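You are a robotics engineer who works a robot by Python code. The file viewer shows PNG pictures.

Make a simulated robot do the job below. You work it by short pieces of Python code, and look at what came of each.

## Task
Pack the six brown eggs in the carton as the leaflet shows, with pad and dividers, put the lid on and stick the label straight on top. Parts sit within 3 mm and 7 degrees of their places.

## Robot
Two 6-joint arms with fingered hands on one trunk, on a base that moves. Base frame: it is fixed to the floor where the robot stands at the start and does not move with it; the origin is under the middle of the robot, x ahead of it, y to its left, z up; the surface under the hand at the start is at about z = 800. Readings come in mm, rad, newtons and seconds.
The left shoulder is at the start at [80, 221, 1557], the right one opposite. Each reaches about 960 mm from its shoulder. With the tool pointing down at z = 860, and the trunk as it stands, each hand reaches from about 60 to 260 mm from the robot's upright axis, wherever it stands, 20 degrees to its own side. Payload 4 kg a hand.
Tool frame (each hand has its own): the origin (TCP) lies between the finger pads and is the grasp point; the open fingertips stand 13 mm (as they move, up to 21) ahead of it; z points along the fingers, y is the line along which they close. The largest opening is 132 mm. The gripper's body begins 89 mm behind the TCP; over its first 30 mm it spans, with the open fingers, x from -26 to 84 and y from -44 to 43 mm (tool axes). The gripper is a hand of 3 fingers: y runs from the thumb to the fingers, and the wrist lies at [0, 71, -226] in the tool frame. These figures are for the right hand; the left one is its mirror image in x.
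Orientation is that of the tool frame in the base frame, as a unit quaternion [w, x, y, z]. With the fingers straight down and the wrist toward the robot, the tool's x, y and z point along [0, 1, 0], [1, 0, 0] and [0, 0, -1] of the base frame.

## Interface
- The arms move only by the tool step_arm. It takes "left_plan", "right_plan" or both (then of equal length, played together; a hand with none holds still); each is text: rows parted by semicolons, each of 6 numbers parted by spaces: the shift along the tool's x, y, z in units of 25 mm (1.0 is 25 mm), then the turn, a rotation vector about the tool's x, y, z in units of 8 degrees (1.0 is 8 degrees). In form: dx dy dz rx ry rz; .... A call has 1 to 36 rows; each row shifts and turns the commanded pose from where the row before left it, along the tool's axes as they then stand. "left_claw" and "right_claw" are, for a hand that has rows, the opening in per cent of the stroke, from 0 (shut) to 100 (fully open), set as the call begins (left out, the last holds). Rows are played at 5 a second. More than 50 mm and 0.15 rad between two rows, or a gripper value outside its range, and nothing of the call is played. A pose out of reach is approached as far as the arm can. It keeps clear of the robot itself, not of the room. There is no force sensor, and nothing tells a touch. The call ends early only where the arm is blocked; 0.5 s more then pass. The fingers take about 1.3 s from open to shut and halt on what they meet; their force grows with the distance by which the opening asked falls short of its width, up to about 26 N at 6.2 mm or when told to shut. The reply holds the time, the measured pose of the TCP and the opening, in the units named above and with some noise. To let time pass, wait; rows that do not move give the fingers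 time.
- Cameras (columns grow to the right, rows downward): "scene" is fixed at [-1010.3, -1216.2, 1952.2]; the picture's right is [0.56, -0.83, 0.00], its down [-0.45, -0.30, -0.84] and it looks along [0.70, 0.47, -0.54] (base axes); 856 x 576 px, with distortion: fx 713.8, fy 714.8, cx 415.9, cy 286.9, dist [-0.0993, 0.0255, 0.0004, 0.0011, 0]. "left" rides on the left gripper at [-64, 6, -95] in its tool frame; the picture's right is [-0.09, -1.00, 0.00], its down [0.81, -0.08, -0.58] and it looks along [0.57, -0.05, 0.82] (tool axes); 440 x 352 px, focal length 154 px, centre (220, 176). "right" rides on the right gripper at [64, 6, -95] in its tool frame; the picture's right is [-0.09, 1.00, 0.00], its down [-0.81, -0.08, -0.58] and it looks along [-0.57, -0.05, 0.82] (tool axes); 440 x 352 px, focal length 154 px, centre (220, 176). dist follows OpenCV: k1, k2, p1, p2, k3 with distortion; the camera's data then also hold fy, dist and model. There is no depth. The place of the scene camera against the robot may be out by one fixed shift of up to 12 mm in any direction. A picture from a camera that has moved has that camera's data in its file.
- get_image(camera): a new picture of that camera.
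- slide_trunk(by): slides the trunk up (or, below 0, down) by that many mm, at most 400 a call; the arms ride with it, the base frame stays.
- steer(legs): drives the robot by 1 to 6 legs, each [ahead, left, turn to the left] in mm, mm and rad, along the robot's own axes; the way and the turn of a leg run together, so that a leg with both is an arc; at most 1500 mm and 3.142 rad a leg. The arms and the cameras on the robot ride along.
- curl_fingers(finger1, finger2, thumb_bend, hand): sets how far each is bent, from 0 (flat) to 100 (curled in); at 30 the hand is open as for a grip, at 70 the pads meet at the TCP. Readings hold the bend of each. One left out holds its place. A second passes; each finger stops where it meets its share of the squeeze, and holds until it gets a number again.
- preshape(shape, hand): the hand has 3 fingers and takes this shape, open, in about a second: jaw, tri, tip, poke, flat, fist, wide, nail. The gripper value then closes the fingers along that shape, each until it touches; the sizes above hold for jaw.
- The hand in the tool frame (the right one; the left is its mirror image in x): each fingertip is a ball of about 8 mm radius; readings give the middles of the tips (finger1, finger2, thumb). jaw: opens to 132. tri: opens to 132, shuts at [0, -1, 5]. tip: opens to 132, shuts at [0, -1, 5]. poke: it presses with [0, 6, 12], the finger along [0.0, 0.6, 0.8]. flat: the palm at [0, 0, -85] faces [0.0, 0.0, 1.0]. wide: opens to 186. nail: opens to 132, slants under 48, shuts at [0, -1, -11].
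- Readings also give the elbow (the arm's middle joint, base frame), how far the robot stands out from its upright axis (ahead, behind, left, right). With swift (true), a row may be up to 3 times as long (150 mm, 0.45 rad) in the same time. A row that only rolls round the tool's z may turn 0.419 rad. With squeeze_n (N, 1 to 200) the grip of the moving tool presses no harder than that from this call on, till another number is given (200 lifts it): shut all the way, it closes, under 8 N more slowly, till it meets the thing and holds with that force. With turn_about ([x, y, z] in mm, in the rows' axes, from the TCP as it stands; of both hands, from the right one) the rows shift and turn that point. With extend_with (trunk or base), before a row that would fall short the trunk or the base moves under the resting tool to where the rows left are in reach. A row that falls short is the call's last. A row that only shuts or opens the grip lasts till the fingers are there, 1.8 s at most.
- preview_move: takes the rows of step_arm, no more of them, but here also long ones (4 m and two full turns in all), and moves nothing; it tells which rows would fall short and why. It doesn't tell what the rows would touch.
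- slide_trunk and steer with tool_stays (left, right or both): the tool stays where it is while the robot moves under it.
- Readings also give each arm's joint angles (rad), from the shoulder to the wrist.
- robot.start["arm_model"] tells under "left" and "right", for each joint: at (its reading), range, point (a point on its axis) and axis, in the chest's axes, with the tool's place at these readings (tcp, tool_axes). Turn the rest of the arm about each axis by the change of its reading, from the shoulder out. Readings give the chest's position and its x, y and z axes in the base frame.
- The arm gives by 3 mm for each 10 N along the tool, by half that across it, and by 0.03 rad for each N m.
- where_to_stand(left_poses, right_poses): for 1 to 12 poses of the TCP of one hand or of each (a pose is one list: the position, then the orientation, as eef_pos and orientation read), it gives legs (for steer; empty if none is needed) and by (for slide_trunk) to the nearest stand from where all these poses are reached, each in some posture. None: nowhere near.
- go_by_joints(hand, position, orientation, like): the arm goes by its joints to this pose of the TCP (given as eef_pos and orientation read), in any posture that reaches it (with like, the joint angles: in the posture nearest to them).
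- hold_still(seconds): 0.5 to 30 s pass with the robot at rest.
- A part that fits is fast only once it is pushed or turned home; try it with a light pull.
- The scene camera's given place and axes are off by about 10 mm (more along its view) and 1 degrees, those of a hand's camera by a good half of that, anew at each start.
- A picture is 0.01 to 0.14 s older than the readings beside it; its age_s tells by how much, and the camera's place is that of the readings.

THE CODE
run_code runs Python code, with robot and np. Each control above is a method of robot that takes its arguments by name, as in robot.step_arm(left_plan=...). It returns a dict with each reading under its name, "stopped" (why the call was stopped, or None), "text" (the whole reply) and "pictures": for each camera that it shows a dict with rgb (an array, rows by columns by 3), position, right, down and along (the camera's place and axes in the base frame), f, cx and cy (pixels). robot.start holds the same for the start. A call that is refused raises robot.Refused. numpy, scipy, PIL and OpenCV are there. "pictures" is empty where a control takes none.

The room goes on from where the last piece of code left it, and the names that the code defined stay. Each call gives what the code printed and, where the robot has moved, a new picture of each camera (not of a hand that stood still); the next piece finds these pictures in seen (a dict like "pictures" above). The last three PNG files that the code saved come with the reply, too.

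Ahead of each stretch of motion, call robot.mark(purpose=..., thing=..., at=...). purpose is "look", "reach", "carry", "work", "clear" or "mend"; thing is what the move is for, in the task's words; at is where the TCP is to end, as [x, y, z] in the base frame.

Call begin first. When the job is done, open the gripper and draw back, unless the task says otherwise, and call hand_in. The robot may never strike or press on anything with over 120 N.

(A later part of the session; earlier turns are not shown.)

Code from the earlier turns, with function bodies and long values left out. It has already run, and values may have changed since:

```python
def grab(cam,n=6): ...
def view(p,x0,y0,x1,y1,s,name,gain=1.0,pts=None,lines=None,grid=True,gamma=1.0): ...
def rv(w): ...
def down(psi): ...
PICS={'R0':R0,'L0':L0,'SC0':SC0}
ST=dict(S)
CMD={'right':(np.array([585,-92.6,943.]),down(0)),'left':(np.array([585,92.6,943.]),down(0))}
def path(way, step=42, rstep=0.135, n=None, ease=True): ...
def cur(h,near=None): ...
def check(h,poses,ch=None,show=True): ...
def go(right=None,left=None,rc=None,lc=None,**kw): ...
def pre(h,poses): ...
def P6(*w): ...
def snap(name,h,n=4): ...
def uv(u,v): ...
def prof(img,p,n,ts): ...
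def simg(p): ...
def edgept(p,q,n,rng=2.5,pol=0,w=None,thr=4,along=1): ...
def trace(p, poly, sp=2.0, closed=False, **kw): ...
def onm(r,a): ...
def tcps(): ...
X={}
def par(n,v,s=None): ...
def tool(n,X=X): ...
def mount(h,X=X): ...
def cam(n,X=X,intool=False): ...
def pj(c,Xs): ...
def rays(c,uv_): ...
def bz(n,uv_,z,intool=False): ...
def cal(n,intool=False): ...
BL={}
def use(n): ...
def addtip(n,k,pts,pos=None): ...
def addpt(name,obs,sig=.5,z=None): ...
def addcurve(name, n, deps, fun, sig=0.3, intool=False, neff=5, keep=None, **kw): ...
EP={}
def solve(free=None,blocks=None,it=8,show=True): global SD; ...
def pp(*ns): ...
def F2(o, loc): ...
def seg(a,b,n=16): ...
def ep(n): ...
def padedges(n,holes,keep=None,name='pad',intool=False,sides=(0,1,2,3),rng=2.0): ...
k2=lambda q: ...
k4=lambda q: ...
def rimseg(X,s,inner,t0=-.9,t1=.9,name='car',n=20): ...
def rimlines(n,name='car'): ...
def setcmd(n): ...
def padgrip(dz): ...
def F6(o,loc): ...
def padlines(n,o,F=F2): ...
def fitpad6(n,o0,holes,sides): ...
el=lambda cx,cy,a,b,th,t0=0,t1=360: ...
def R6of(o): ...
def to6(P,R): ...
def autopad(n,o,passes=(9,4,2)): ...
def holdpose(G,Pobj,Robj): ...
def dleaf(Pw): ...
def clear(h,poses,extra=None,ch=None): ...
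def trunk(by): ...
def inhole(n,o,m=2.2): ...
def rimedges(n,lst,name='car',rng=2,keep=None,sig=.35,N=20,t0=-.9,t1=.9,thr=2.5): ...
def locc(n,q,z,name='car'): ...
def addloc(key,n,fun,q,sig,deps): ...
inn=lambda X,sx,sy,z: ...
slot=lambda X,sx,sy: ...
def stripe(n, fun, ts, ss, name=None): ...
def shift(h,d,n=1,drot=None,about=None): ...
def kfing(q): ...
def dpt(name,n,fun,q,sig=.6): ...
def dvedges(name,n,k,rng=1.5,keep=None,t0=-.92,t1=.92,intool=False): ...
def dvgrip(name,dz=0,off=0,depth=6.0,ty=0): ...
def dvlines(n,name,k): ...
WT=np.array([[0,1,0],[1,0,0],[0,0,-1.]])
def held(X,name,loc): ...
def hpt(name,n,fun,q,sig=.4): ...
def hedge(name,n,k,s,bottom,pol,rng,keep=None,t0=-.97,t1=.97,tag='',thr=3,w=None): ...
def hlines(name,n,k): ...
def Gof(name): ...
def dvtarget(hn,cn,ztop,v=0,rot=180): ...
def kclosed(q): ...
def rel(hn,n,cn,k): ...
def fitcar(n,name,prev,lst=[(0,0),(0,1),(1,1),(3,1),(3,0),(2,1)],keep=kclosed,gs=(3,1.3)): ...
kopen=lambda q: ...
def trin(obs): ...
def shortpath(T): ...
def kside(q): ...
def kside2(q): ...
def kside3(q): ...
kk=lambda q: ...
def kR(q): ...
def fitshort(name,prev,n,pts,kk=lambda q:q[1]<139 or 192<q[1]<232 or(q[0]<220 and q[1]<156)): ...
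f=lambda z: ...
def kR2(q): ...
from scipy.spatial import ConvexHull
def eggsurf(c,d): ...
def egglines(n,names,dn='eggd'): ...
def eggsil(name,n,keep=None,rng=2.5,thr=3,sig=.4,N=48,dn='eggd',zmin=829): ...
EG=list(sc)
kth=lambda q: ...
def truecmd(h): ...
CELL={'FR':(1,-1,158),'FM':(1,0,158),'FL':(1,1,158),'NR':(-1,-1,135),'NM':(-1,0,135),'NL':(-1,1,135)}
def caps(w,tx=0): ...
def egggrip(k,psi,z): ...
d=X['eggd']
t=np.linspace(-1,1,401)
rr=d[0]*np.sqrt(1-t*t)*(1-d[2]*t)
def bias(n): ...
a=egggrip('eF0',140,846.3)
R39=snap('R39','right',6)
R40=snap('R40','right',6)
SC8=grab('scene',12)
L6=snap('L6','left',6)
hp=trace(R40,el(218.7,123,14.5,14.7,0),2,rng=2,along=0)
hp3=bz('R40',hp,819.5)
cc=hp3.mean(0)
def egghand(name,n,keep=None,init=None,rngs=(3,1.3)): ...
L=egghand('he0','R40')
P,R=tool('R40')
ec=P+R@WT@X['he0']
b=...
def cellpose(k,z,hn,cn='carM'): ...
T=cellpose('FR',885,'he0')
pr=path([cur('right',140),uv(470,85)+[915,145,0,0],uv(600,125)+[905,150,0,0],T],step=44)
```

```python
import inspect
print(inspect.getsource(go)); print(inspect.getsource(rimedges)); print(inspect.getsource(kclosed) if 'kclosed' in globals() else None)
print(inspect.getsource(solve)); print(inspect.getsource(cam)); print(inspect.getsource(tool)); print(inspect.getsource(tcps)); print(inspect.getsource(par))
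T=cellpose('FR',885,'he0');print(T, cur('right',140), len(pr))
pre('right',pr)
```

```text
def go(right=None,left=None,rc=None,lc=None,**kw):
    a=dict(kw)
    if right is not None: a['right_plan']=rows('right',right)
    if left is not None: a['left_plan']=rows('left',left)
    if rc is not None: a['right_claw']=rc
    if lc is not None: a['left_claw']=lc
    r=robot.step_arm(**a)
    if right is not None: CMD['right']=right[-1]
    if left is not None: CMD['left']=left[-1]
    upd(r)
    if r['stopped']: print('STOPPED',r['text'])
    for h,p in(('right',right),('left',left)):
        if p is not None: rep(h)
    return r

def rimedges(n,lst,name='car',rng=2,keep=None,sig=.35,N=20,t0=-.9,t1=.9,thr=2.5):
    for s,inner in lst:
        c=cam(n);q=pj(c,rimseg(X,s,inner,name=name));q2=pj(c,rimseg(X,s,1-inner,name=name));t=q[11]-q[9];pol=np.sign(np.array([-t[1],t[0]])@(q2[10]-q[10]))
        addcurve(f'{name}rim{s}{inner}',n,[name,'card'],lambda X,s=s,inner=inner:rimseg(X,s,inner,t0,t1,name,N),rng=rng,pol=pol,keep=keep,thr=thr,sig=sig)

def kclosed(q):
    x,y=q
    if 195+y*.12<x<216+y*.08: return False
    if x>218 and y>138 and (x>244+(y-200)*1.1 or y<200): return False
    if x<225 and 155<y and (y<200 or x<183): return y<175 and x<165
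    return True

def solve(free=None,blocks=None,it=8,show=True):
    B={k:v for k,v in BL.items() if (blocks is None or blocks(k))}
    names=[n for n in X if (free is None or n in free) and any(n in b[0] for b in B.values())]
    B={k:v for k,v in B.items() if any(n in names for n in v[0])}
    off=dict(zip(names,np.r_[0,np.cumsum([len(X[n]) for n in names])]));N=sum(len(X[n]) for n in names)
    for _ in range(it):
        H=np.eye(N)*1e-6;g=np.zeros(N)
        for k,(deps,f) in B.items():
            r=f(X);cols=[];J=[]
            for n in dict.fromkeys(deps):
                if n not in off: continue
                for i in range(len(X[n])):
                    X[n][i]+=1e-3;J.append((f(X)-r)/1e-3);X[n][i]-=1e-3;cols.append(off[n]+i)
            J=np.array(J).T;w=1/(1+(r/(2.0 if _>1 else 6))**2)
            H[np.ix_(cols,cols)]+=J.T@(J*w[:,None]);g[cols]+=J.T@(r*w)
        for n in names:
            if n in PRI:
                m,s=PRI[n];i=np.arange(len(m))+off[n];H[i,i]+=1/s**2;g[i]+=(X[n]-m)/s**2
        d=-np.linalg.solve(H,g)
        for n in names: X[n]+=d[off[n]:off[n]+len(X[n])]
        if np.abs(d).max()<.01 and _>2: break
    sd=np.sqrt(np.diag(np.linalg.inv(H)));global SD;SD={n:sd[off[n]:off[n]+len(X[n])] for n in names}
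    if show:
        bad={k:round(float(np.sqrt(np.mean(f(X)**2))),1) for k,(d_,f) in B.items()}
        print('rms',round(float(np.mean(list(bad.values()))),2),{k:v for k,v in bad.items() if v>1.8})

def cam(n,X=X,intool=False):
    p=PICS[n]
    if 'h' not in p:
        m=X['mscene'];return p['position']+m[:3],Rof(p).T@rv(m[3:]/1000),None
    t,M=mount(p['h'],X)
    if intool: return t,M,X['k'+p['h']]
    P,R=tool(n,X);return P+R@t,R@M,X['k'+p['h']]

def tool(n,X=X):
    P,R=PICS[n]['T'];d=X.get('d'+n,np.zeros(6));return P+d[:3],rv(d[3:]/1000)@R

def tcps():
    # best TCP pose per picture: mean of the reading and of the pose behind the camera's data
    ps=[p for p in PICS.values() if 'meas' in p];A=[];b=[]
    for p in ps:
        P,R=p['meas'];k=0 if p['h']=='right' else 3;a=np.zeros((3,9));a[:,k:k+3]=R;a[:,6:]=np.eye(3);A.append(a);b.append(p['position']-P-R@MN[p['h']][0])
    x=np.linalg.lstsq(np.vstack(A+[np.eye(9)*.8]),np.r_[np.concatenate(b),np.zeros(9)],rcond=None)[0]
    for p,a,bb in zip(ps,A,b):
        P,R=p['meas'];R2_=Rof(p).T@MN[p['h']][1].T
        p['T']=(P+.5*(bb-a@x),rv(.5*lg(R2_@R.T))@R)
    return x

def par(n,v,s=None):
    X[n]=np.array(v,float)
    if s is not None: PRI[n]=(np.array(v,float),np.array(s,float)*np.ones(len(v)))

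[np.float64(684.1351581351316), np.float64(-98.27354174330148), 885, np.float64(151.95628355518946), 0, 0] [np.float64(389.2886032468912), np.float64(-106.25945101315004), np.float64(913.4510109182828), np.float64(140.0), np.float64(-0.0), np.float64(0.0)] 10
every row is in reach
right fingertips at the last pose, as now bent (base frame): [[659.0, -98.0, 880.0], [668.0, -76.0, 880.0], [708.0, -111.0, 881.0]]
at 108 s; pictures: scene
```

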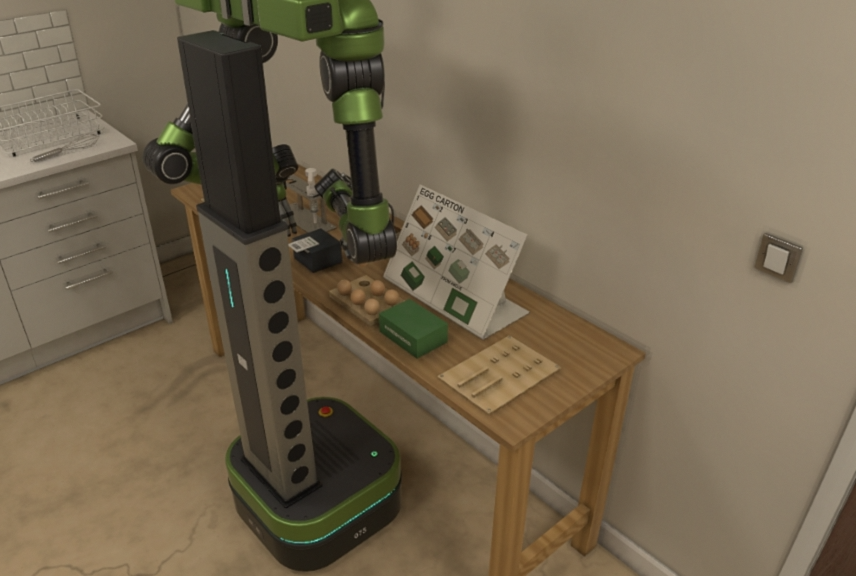

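```python
robot.mark(purpose='carry',thing='egg',at=[T[0],T[1],844])
clear('right',pr)
r=go(right=pr)
snap('R41','right',6);use('R41')
view(PICS['R41'],90,40,370,320,4,'a.png',gain=1.3,lines=rimlines('R41','carM'))
```

```text
leaflet gap [80, 67, 63, 60, 70, 45, 34, 24, 33, 39] wall gap 13.0
right t 111.0 meas [685.3 -98.  885.1] [151.85   0.16  -0.04] | meas-cmd [1.16 0.27 0.1 ] [-0.04 -0.16 -0.11] | w 34.1 bend [61.0, 60.0, 59.0] q [-0.689, 0.267, 0.0, 1.253, -0.602, -1.131, -2.065] chest [170.2, -31.4, 1517.5] stopped None
at 111 s; pictures: scene, right, a.png
```

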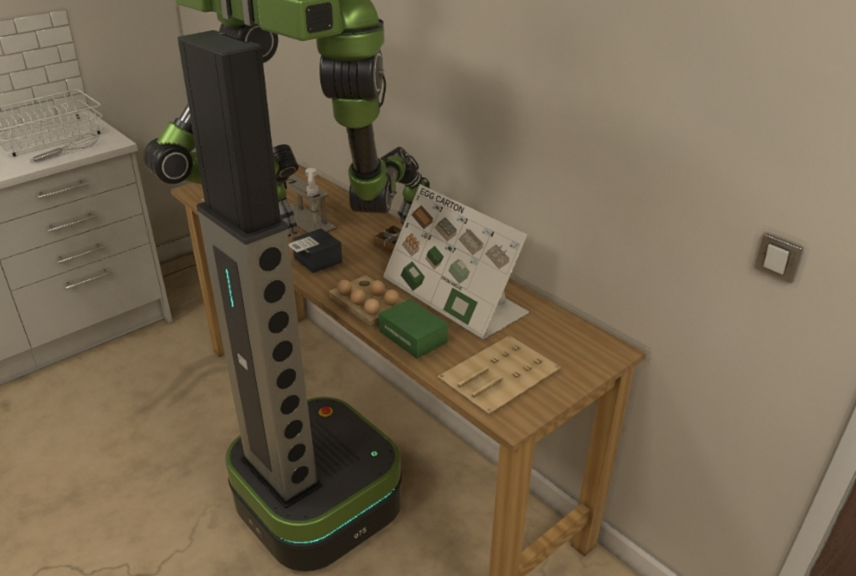

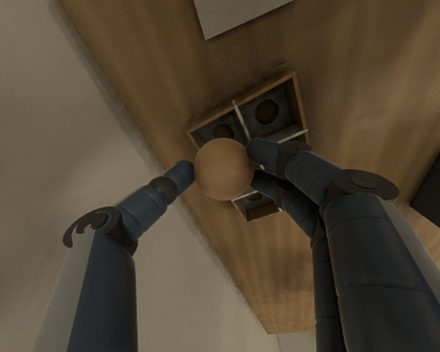

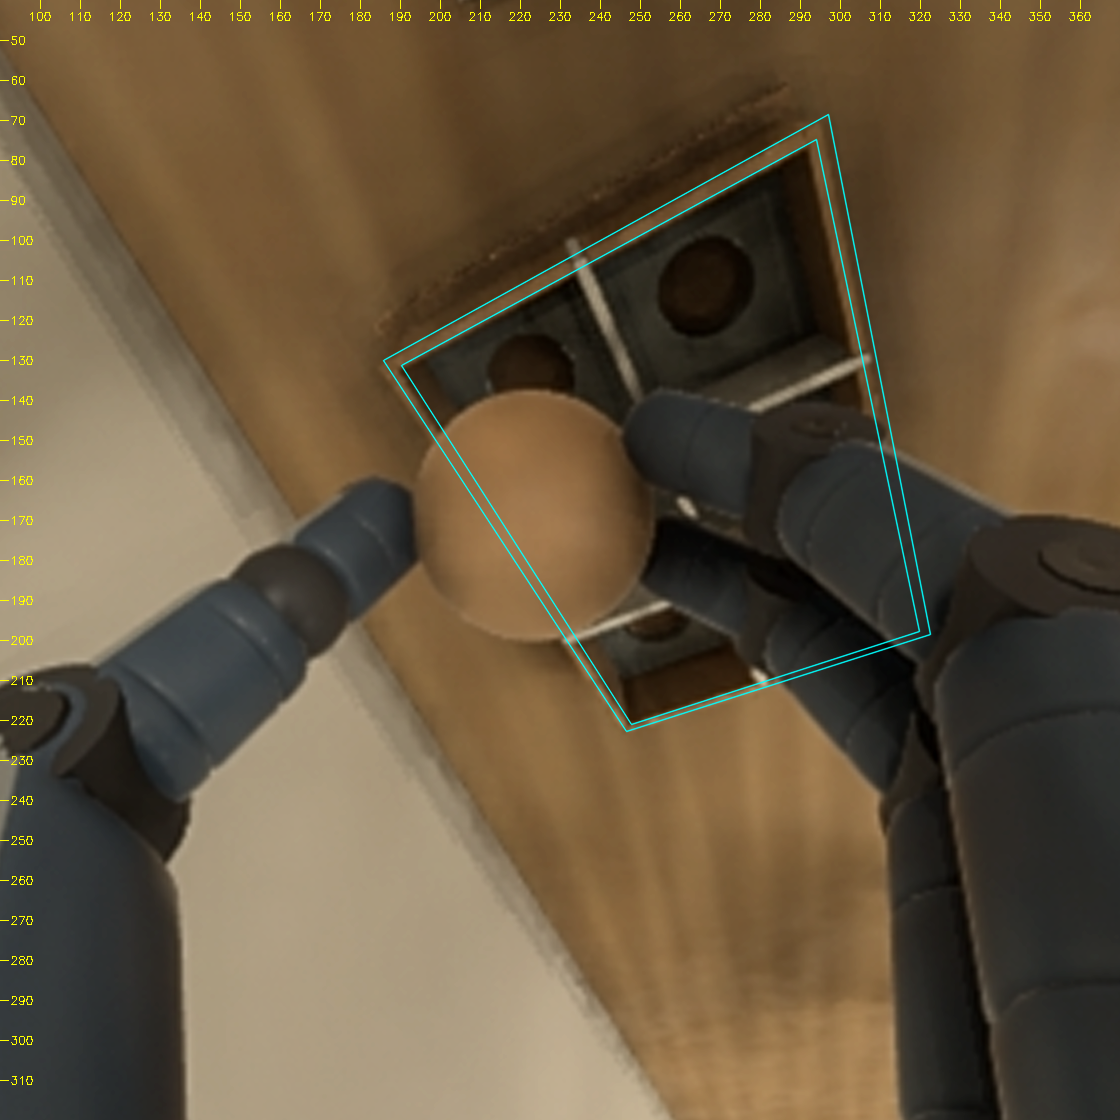

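```python
def kegg(q):
    x,y=q
    if np.hypot(x-223,y-168)<34: return False
    if x>243 and y>133+max(0,(x-260))*.25 and y<200+(x-250)*.9 and not (x>300 and y<142): 
        return (255<x<276 and y>208)
    return True
fitcar('R41','carN','carM',lst=[(s,i) for s in range(4) for i in(0,1)],keep=kegg)
L=egghand('he0b','R41',init=X['he0'])
print(bias('R41'),X['carN']-X['carM'])
view(PICS['R41'],160,50,340,240,6,'a.png',gain=1.4,lines=rimlines('R41','carN')+L,pts=np.vstack([v for k,v in EP.items() if 'R41' in k]))
```

```text
rms 0.27 {}
carN [667.42 -45.27 829.3   -5.93] +- [0.56 0.56 0.05 0.11]
dR41 [-0.    0.    0.25 -0.03  0.01  0.  ] +- [0.55 0.55 0.19 0.85 0.9  0.9 ]
he0b [  0.49  -2.05 -10.54] [0.14 0.27 0.37] 41 0.68
[1.8  0.37 0.11] [1.49 0.43 0.   0.12]
at 111 s; pictures: a.png
```

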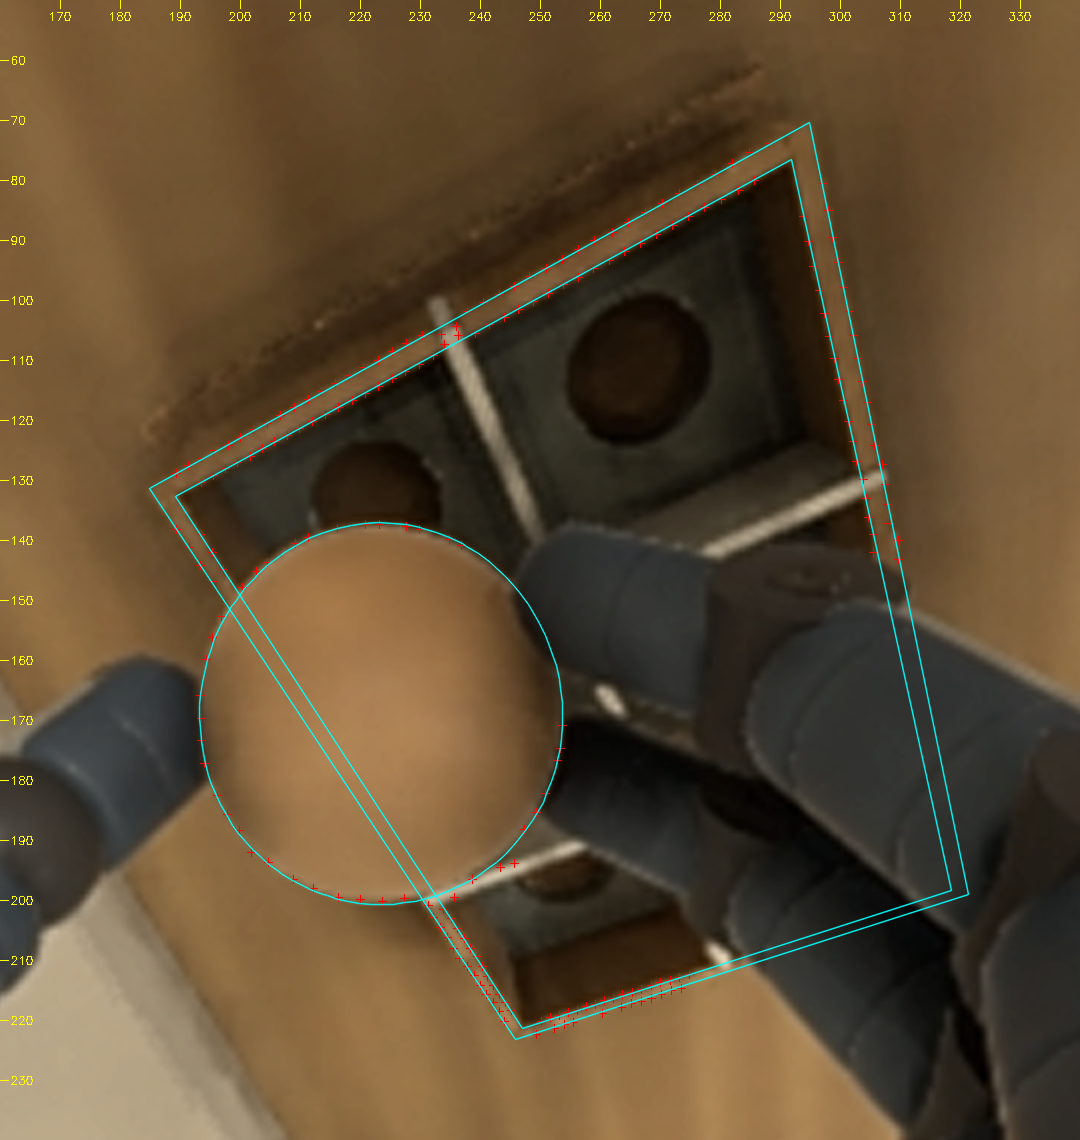

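```python
T=np.array(cellpose('FR',843.6,'he0b','carN'));T[:3]-=bias('R41');print(T,cur('right',150))
p=path([cur('right',150),list(T[:2])+[866]+list(T[3:]),T],step=16)
print(len(p));clear('right',p)
r=go(right=p)
snap('R42','right',6);use('R42')
view(PICS['R42'],120,20,420,290,4,'a.png',gain=1.5,lines=rimlines('R42','carN'))
```

```text
[684.21 -98.42 843.49 152.07   0.     0.  ] [np.float64(684.1351581351316), np.float64(-98.2735417433015), np.float64(885.0000000000001), np.float64(151.95628355518946), np.float64(-0.0), np.float64(0.0)]
4
leaflet gap [39, 35, 32, 31] wall gap 13.0
right t 112.1 meas [685.2 -98.1 843.7] [151.85  -0.     0.  ] | meas-cmd [0.99 0.32 0.21] [ 0.    0.   -0.22] | w 34.2 bend [61.0, 60.0, 59.0] q [-0.689, 0.298, 0.0, 1.089, -0.644, -1.023, -1.976] chest [170.4, -31.4, 1517.6] stopped None
at 112 s; pictures: scene, right, a.png
```

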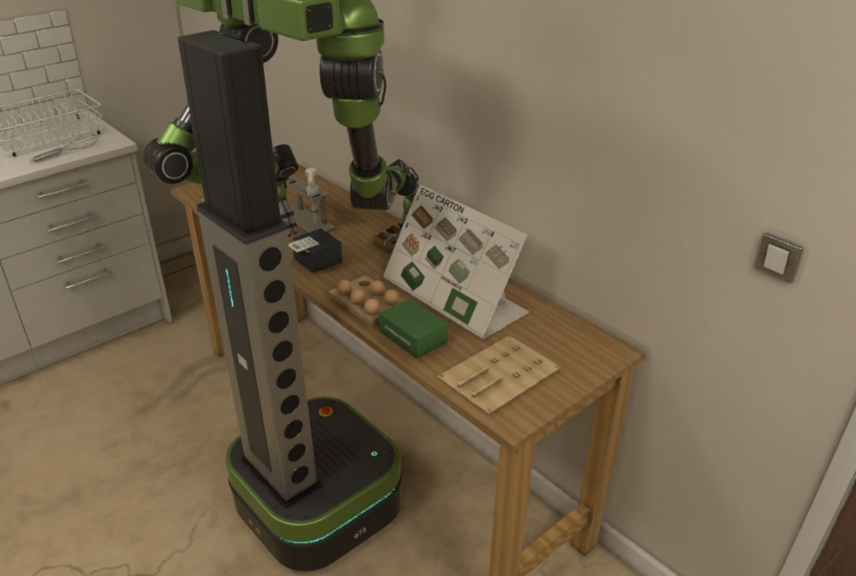

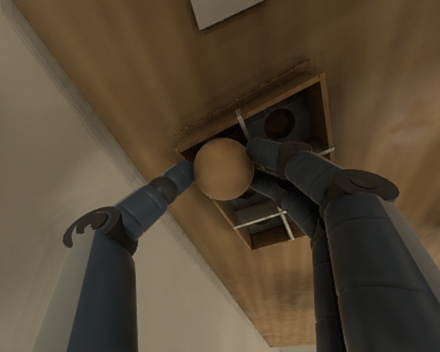

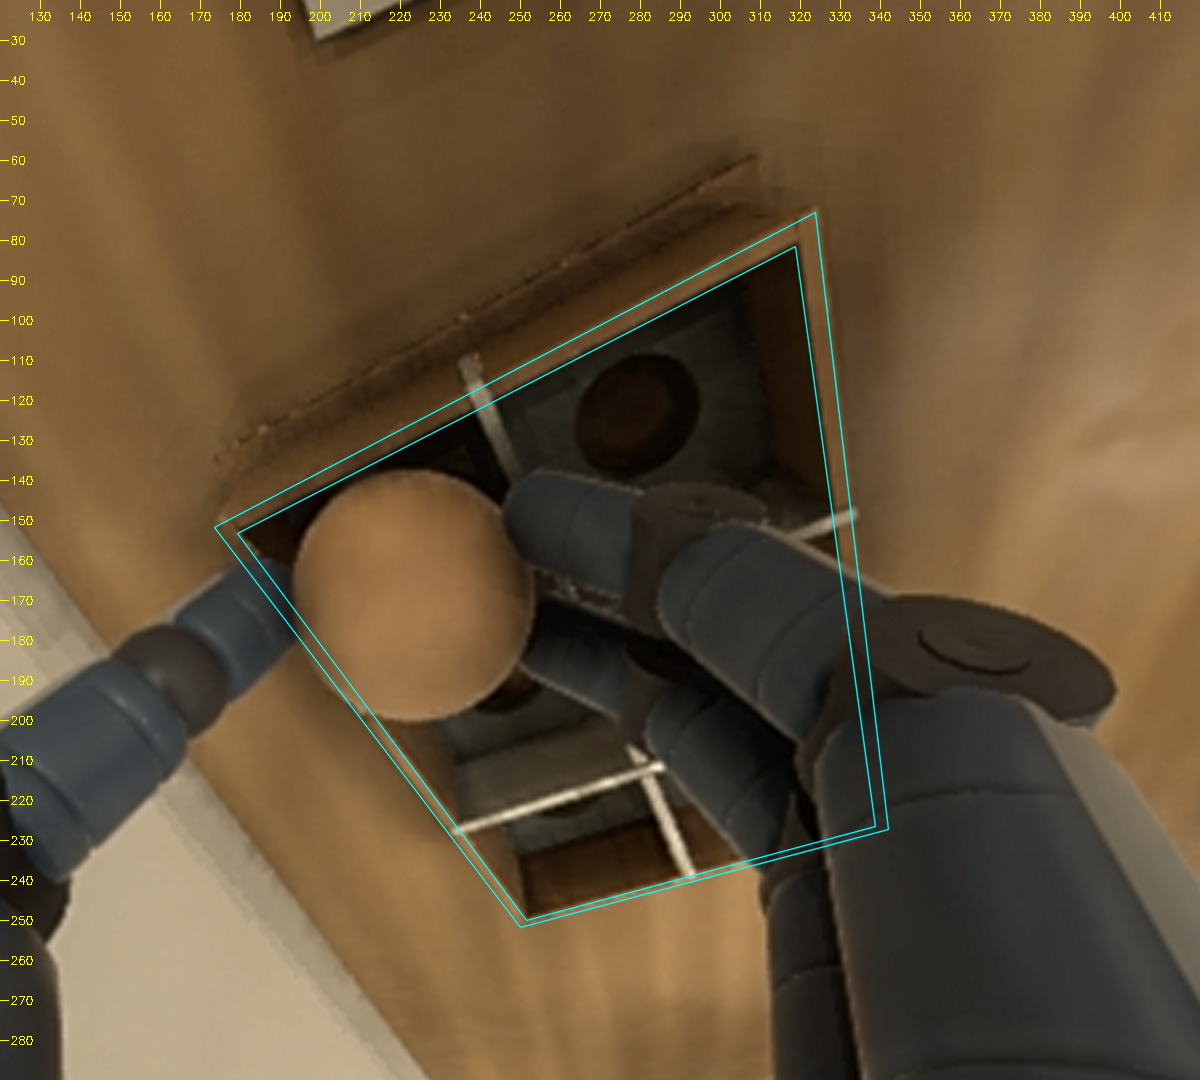

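```python
robot.mark(purpose='clear',thing='egg',at=[T[0],T[1],905])
r=go(right=[CMD['right']]*2,rc=36)
print(ST['right_fingertips'])
snap('R43','right',6);use('R43')
L=egghand('he0c','R43',init=X['he0b'])
P,R=tool('R43');print(P,P+R@WT@X['he0c'],F2(X['carN'],[24.25,-48.5,0]))
view(PICS['R43'],150,100,310,250,7,'a.png',gain=1.5,lines=rimlines('R43','carN')+L)
```

```text
right t 113.4 meas [685.1 -98.1 844.1] [151.85   0.16  -0.04] | meas-cmd [0.89 0.32 0.61] [-0.04 -0.16 -0.22] | w 46.8 bend [56.0, 56.0, 56.0] q [-0.689, 0.297, 0.0, 1.091, -0.644, -1.023, -1.976] chest [170.2, -31.4, 1517.6] stopped None
[[11.5, 30.8, 5.2], [-11.8, 32.1, 6.1], [-0.1, -32.9, 3.8]]
he0c [  1.65  -1.11 -10.48] [0.17 0.33 0.44] 29 1.05
[685.13 -98.34 844.59] [684.21 -96.58 834.11] [[686.53 -96.01 829.3 ]]
at 113 s; pictures: scene, right, a.png
```

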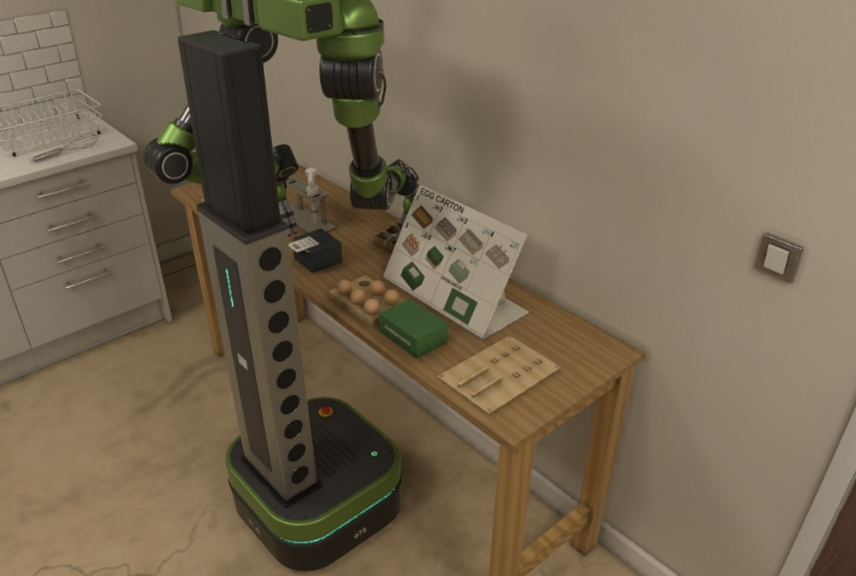

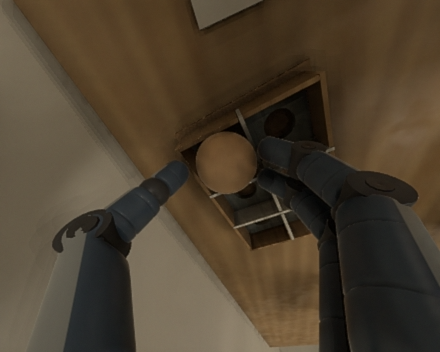

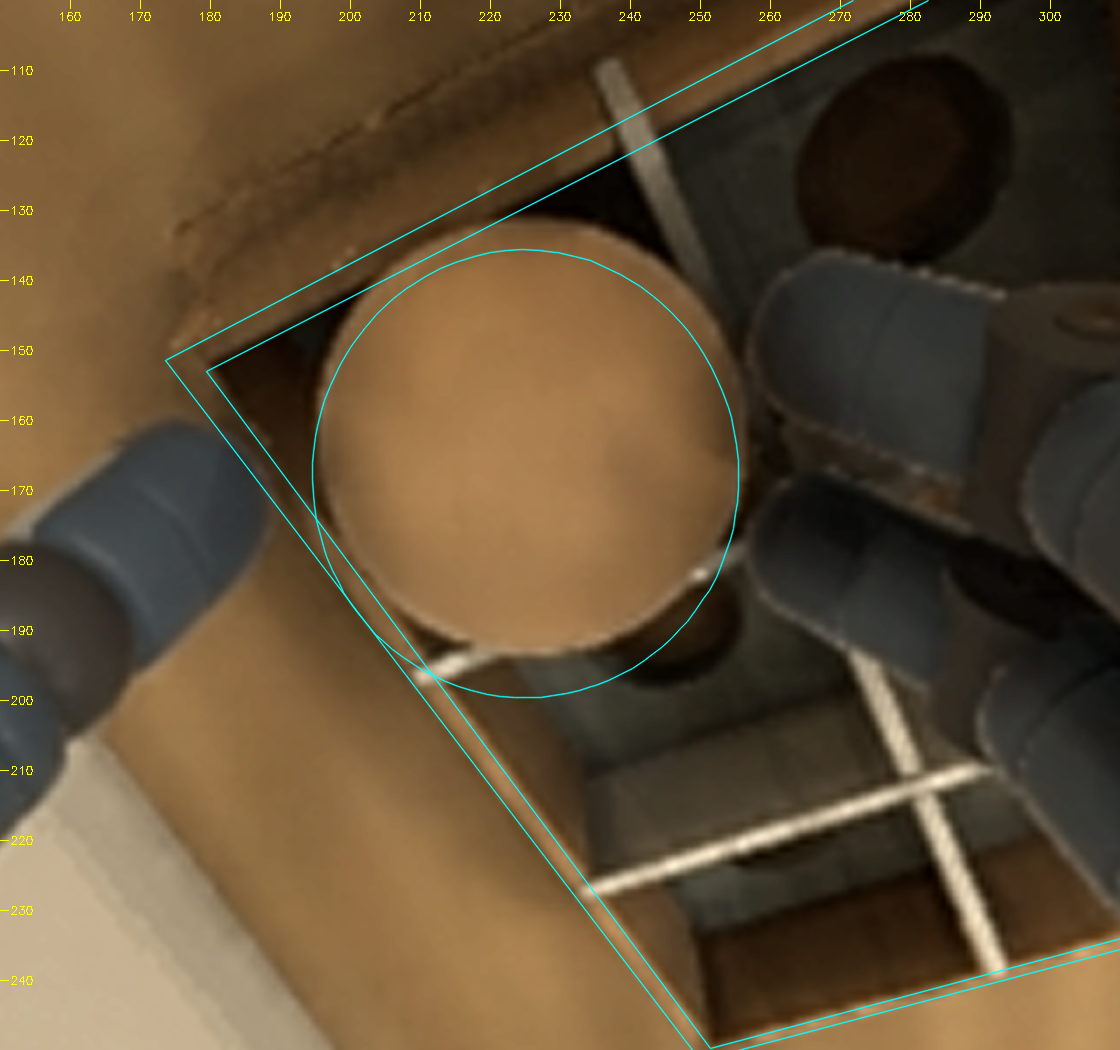

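```python
P,R=tool('R43')
par('cFR',[685.5,-96,828.5])
for g in (5,2,1.3):
    eggsil('cFR','R43',rng=g,zmin=815,thr=2.5);solve(['cFR'],show=False)
pp('cFR');print(np.std(BL['cFRsil@R43'][1](X)),len(EP['cFRsil@R43']))
view(PICS['R43'],150,100,310,250,7,'a.png',gain=1.5,lines=rimlines('R43','carN')+egglines('R43',['cFR']),pts=EP['cFRsil@R43'])
```

```text
cFR [682.16 -98.46 831.58] +- [0.18 0.25 0.44]
0.4898549242988396 48
at 113 s; pictures: a.png
```

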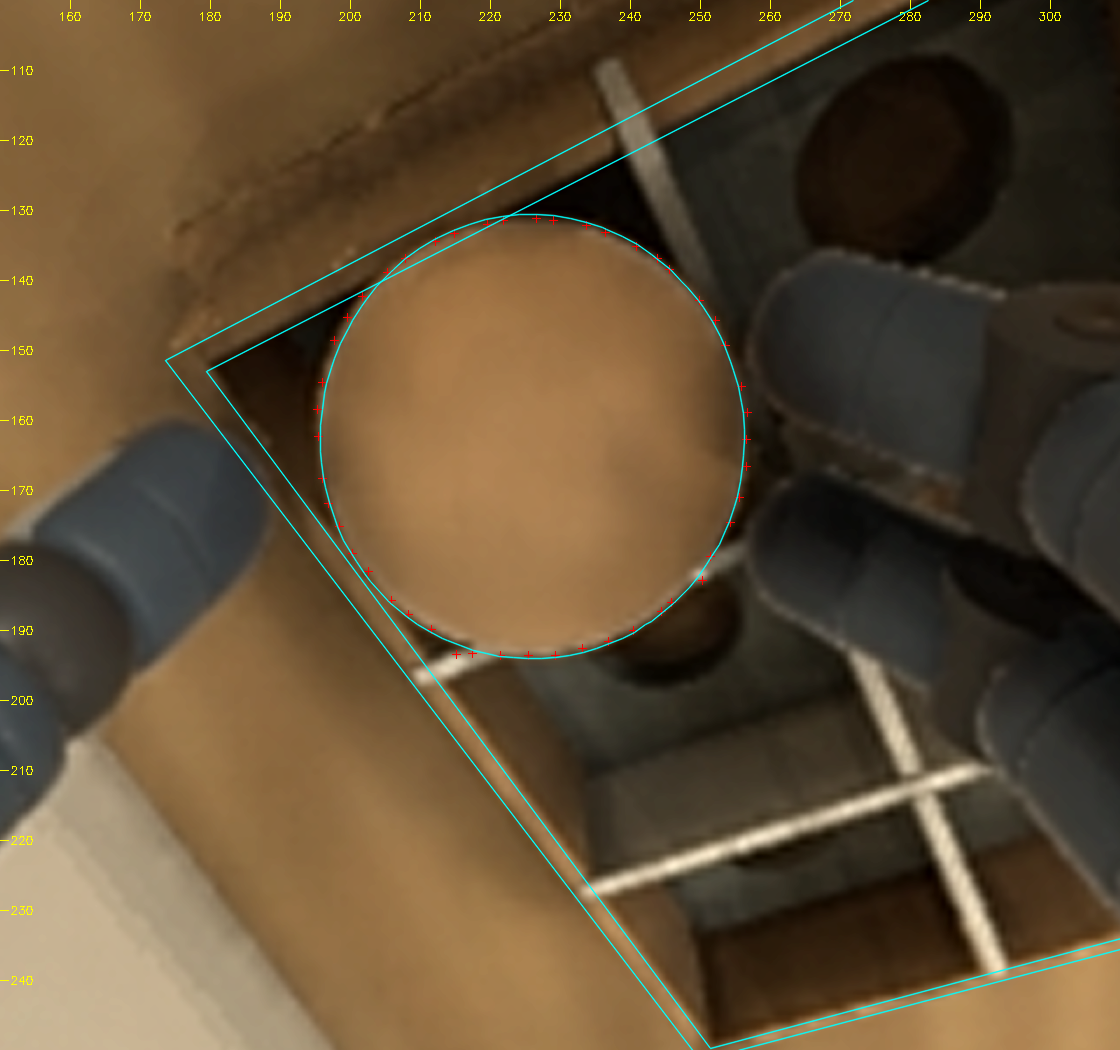

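```python
def kegg2(q):
    x,y=q
    if np.hypot(x-225,y-165)<36: return False
    if x<192 and y>156 and y<200: return False
    if x>243 and y>133+max(0,(x-260))*.25 and y<196+(x-270)*1.0+10 and not (x>315 and y<165): return False
    if x>303 and y>165: return False
    return True
al=[(s,i) for s in range(4) for i in(0,1)]
fitcar('R42','carO','carN',lst=al,keep=kegg2)
fitcar('R43','carP','carN',lst=al,keep=kegg2)
print(X['card'])
print([k for k in X if 'pad' in k])
view(PICS['R42'],160,50,350,260,5,'a.png',gain=2,lines=rimlines('R42','carO'))
view(PICS['R43'],160,50,350,260,5,'b.png',gain=2,lines=rimlines('R43','carP'))
```

```text
rms 0.33 {}
carO [666.79 -45.68 829.3   -5.93] +- [0.56 0.56 0.05 0.11]
dR42 [-0.    0.    0.26 -0.1   0.04  0.  ] +- [0.55 0.55 0.15 0.83 0.89 0.9 ]
rms 0.3 {}
carP [666.63 -45.92 829.3   -5.94] +- [0.17 0.17 0.05 0.11]
dR43 [ 0.    0.   -0.   -0.14  0.05  0.  ] +- [0.14 0.16 0.14 0.82 0.89 0.9 ]
[50.08 74.19  2.93]
['pad', 'padd', 'pad2']
at 113 s; pictures: a.png, b.png
```

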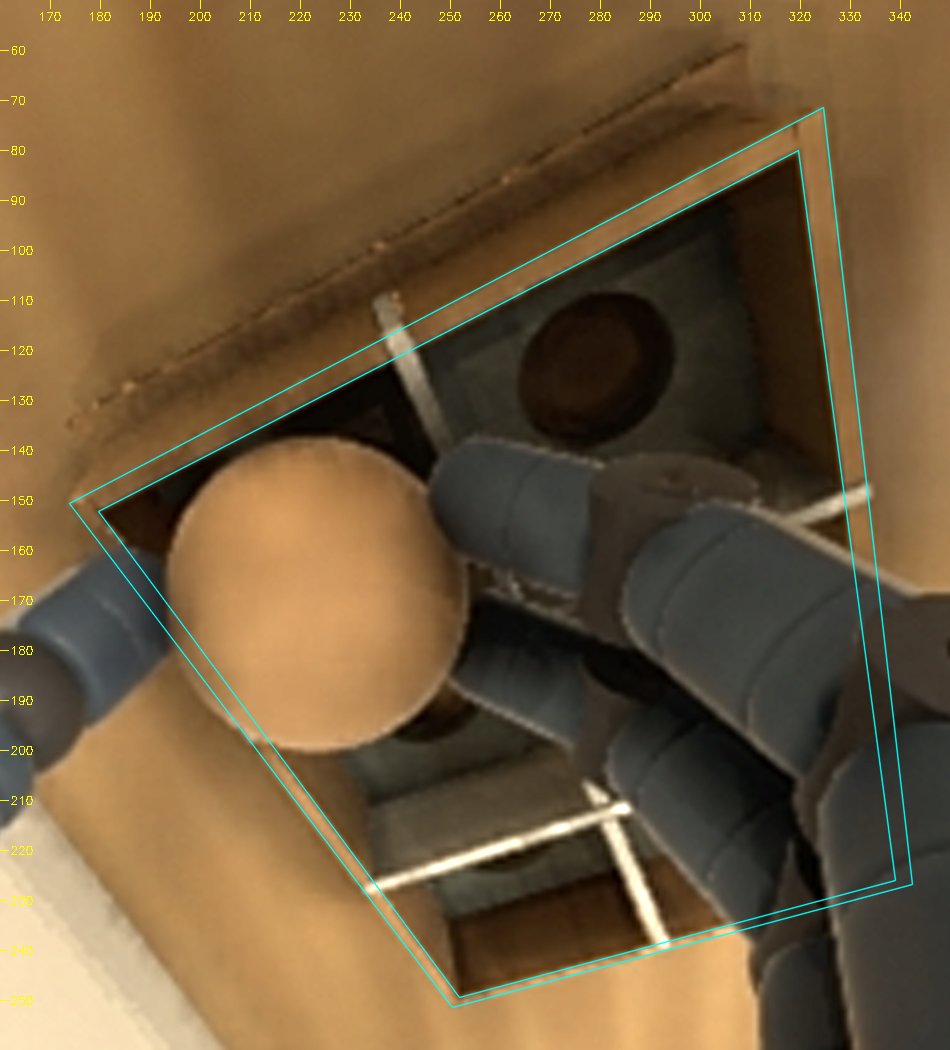

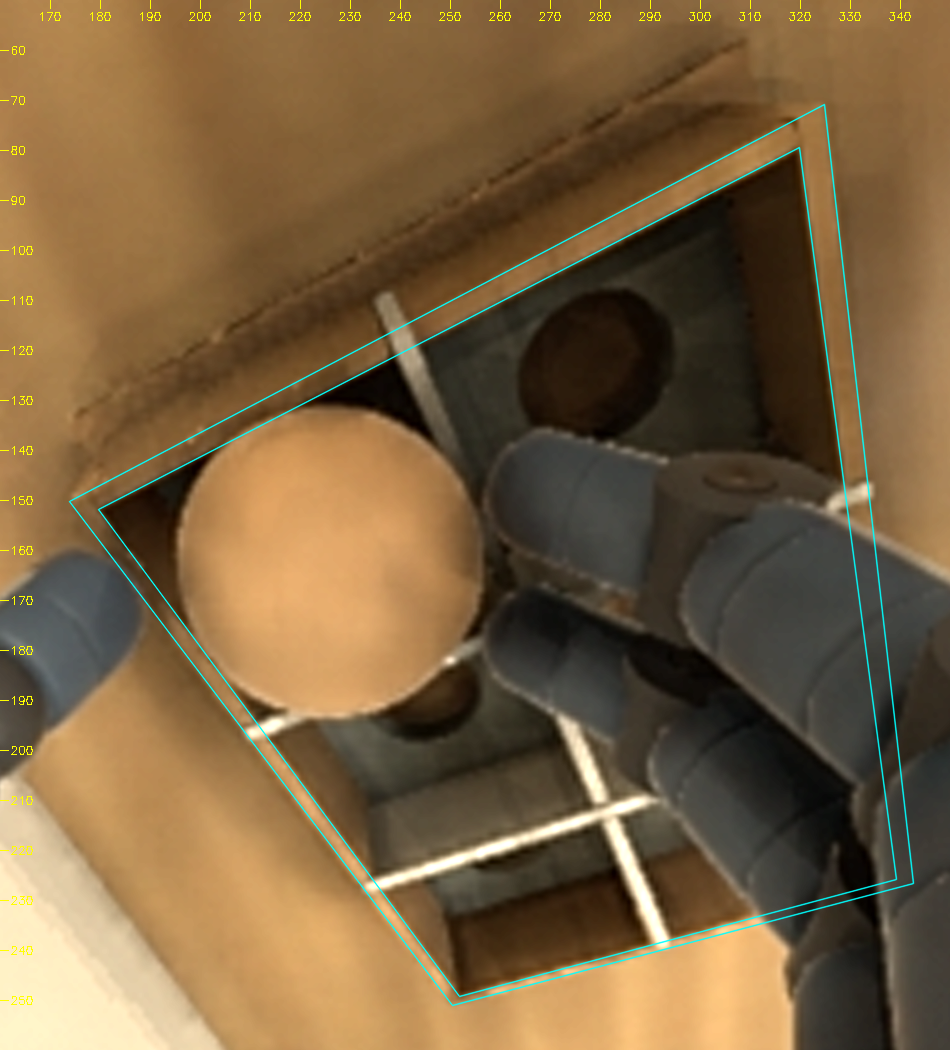

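```python
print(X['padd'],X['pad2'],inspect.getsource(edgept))
par('padc',[0,0,808.3,0],[3,3,1.5,1]);par('hol',[24.25,48.5,11.75],[.5,.5,.5])
def holec(X,cn,i,j,N=48,z=0):
    a=np.linspace(0,2*np.pi,N,endpoint=False);h=X['hol'];pc=X['padc']
    loc=F2([pc[0],pc[1],pc[2]-X[cn][2]+z,pc[3]],np.c_[i*h[0]+h[2]*np.cos(a),j*h[1]+h[2]*np.sin(a),0*a]);return F2(X[cn],loc)
for n,cn,f in(('R41','carN','a.png'),('R42','carO','b.png')):
    view(PICS[n],190,80,320,240,7,f,gain=3,gamma=.8,lines=[pj(cam(n),holec(X,cn,i,j)) for i in(-1,1) for j in(-1,0,1)])
```

```text
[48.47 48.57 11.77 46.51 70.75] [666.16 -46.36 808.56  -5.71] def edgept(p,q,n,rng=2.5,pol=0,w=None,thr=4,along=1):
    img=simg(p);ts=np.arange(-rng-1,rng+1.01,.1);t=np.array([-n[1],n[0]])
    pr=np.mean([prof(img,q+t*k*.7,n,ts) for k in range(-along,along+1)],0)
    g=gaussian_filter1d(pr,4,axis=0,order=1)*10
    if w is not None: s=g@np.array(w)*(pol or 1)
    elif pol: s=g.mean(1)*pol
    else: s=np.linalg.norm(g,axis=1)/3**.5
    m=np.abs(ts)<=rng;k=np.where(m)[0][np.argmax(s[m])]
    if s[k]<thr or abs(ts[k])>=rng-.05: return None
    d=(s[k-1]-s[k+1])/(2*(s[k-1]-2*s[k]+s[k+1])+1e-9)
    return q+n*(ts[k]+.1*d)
at 113 s; pictures: a.png, b.png
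```

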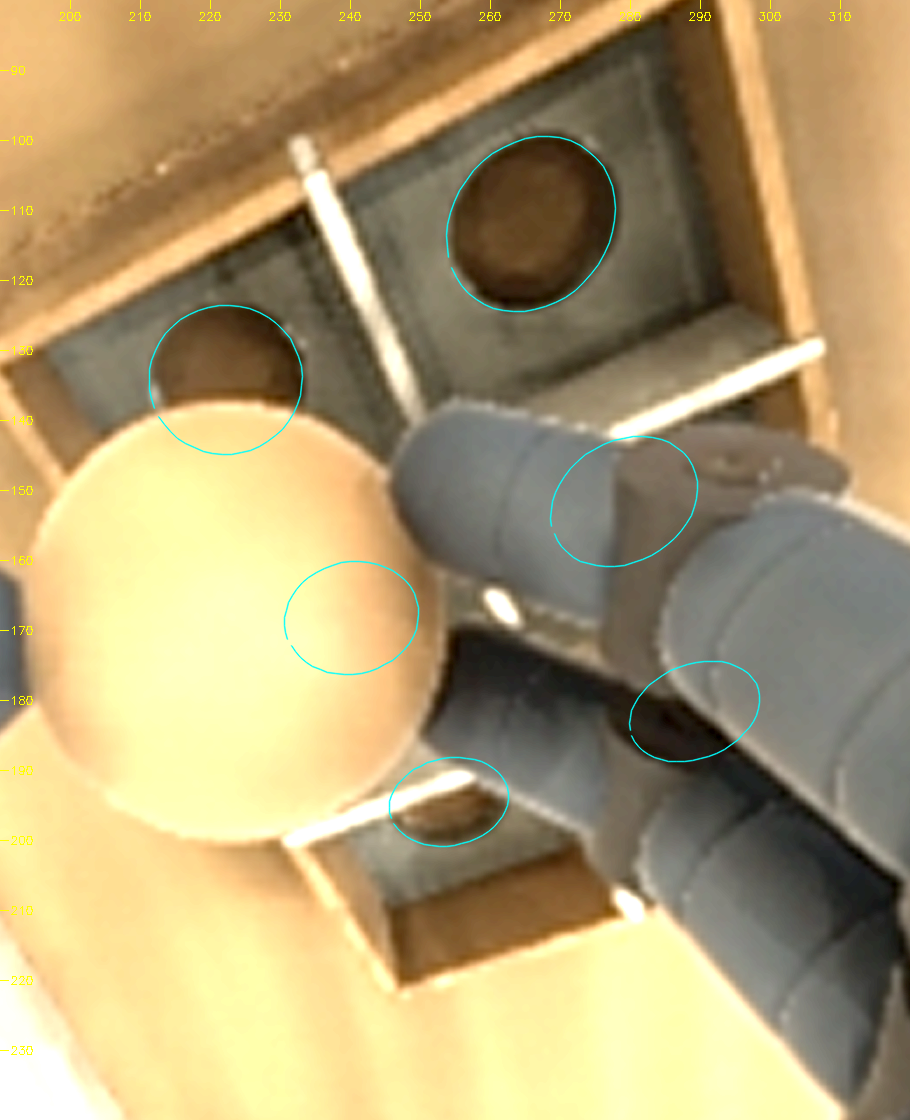

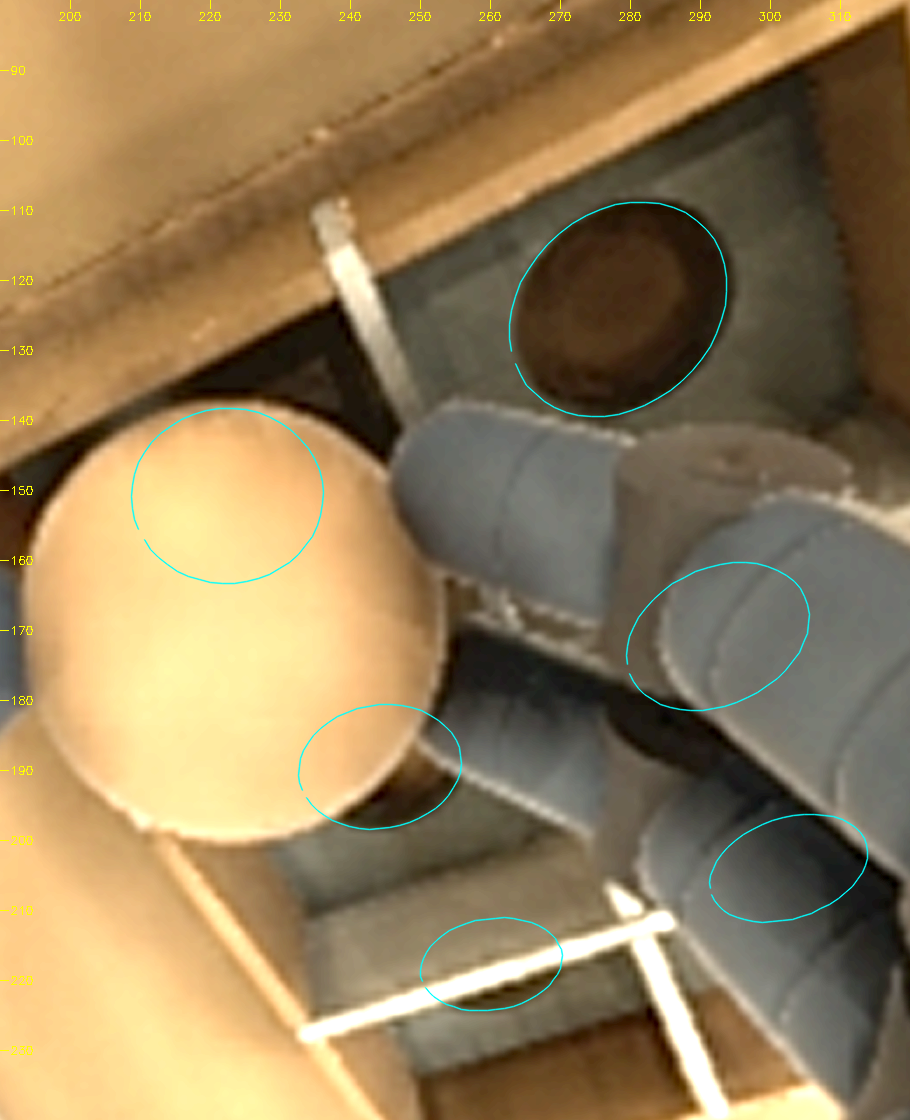

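```python
def addhole(n,cn,i,j,keep=None,rng=1.6):
    c=cam(n);q=pj(c,holec(X,cn,i,j));t=q[1]-q[-1];pol=np.sign(np.array([-t[1],t[0]])@(q[0]-q.mean(0)))
    addcurve(f'hole{i}{j}',n,[cn,'padc','hol'],lambda X:holec(X,cn,i,j),rng=rng,pol=pol,keep=keep,thr=1.2,along=0,neff=8,sig=.3)
for it in range(2):
    addhole('R41','carN',-1,-1);addhole('R41','carN',1,-1,keep=lambda q:q[1]<135)
    addhole('R41','carN',1,1,keep=lambda q:q[1]>198.5-(q[0]-250)*.3)
    addhole('R42','carO',-1,-1);addhole('R43','carP',-1,-1,keep=lambda q:q[1]<134)
    addhole('R42','carO',1,0,keep=lambda q:q[1]>193 and q[0]>244);addhole('R43','carP',1,0,keep=lambda q:q[1]>187 and q[0]>242)
    solve(['padc','hol'])
pp('padc','hol')
hc=holec(X,'carP',1,-1).mean(0);print('hole FR',hc)
P,R=tool('R42');e=P+R@WT@X['he0b'];print('held egg',e,'hole',holec(X,'carO',1,-1).mean(0))
# egg seated in the ring: pivot 8.15 under the centre
par('sFR',[829,0,0])
def seated(X,name,cn,i,j):
    h=holec(X,cn,i,j).mean(0);z,a,b=X[name];Rr=rv([np.radians(a),np.radians(b),0])
    return np.r_[np.r_[h[:2],z-8.15]+Rr@[0,0,8.15],a,b]
def seatsil(name,n,cn,i,j,keep=None,rng=2,N=48,sig=.35,zmin=815):
    us=use(n);p=PICS[n];S3=eggsurf(seated(X,name,cn,i,j),X['eggd']);q=pj(cam(n),S3);an=np.linspace(0,2*np.pi,N,endpoint=False);nn=np.c_[np.cos(an),np.sin(an)]
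    I=(q@nn.T).argmax(0);E=[];J=[]
    for k,ii in enumerate(I):
        if (keep and not keep(q[ii])) or S3[ii,2]<zmin: continue
        e=edgept(p,q[ii],nn[k],rng=rng,thr=2.5,along=0)
        if e is not None: E.append(e);J.append(k)
    key=name+'sil@'+n;E=np.array(E);Nn=nn[J];II=I[J];EP[key]=E;w=min(1,(8/len(E))**.5)/sig
    BL[key]=(us+[name,cn],lambda X:((pj(cam(n,X),eggsurf(seated(X,name,cn,i,j),X['eggd'])[II])-E)*Nn).sum(1)*w)
for g in(4,2,1.3):
    seatsil('sFR','R43','carP',1,-1,rng=g);solve(['sFR'],show=False)
pp('sFR');X['cFR2']=seated(X,'sFR','carP',1,-1);print(X['cFR2'],np.std(BL['sFRsil@R43'][1](X)))
view(PICS['R43'],180,115,280,210,10,'a.png',gain=1.5,lines=egglines('R43',['cFR2']),pts=EP['sFRsil@R43'])
```

```text
rms 0.44 {}
rms 0.41 {}
padc [ -0.45  -0.71 809.12  -0.01] +- [0.1  0.44 0.6  0.13]
hol [24.24 48.1  11.77] +- [0.13 0.22 0.08]
hole FR [685.23 -96.94 809.12]
held egg [685.68 -96.26 833.88] hole [685.4  -96.69 809.12]
sFR [833.67  12.1  -18.27] +- [0.64 1.62 1.  ]
[682.7  -98.62 833.08  12.1  -18.27] 0.41678107109305507
at 113 s; pictures: a.png
```

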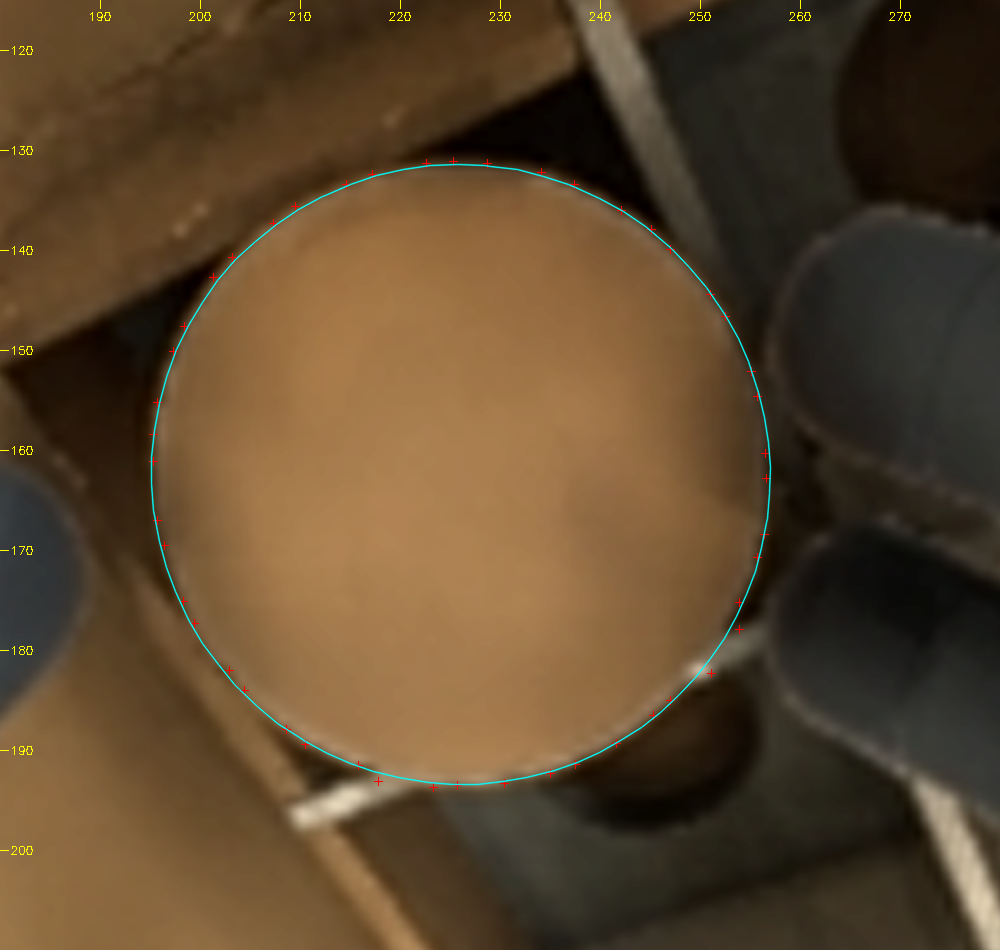

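```python
robot.mark(purpose='mend',thing='egg',at=[686.2,-97.5,844])
r=go(right=shift('right',[1.3,1.15,0],1)*4,rc=29.3)
print(ST['right_fingertips'])
snap('R44','right',8);use('R44')
def keggN(q):
    x,y=q
    if np.hypot(x-224,y-167)<37: return False
    if x<196 and y>156 and y<200: return False
    if x>243 and y>131+max(0,(x-260))*.25 and y<196+(x-270)*1.0+12 and not (x>315 and y<165): return False
    if x>303 and y>165: return False
    return True
fitcar('R44','carQ','carP',lst=al,keep=keggN)
par('sFR2',[833,0,0])
kf=lambda q: not((q[0]>243 and q[1]<192) or (q[0]<198 and 158<q[1]<182))
for g in(4,2,1.3):
    seatsil('sFR2','R44','carQ',1,-1,rng=g,keep=kf);solve(['sFR2'],show=False)
pp('sFR2');X['cFR2']=seated(X,'sFR2','carQ',1,-1);print(X['cFR2'],holec(X,'carQ',1,-1).mean(0),tool('R44')[0],np.std(BL['sFR2sil@R44'][1](X)))
view(PICS['R44'],160,100,300,230,8,'a.png',gain=1.5,lines=egglines('R44',['cFR2'])+rimlines('R44','carQ'),pts=EP['sFR2sil@R44'])
```

```text
right t 114.6 meas [687.5 -96.6 843.5] [151.85   0.16  -0.04] | meas-cmd [1.99 0.67 0.01] [-0.04 -0.16 -0.22] | w 37.5 bend [59.0, 59.0, 59.0] q [-0.691, 0.3, 0.0, 1.086, -0.646, -1.021, -1.972] chest [170.1, -31.4, 1517.6] stopped None
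[[11.8, 27.5, 5.7], [-12.3, 25.5, 4.4], [-0.7, -26.5, 3.3]]
rms 0.39 {}
carQ [668.13 -45.97 829.3   -5.94] +- [0.56 0.56 0.05 0.11]
dR44 [-0.   -0.    0.15  0.    0.05  0.  ] +- [0.55 0.55 0.15 0.84 0.89 0.9 ]
sFR2 [833.99  15.18 -11.81] +- [0.5  1.02 1.16]
[685.08 -99.1  833.53  15.18 -11.81] [686.73 -96.98 809.12] [686.71 -97.02 844.08] 0.44576375683606934
at 115 s; pictures: scene, right, a.png
```

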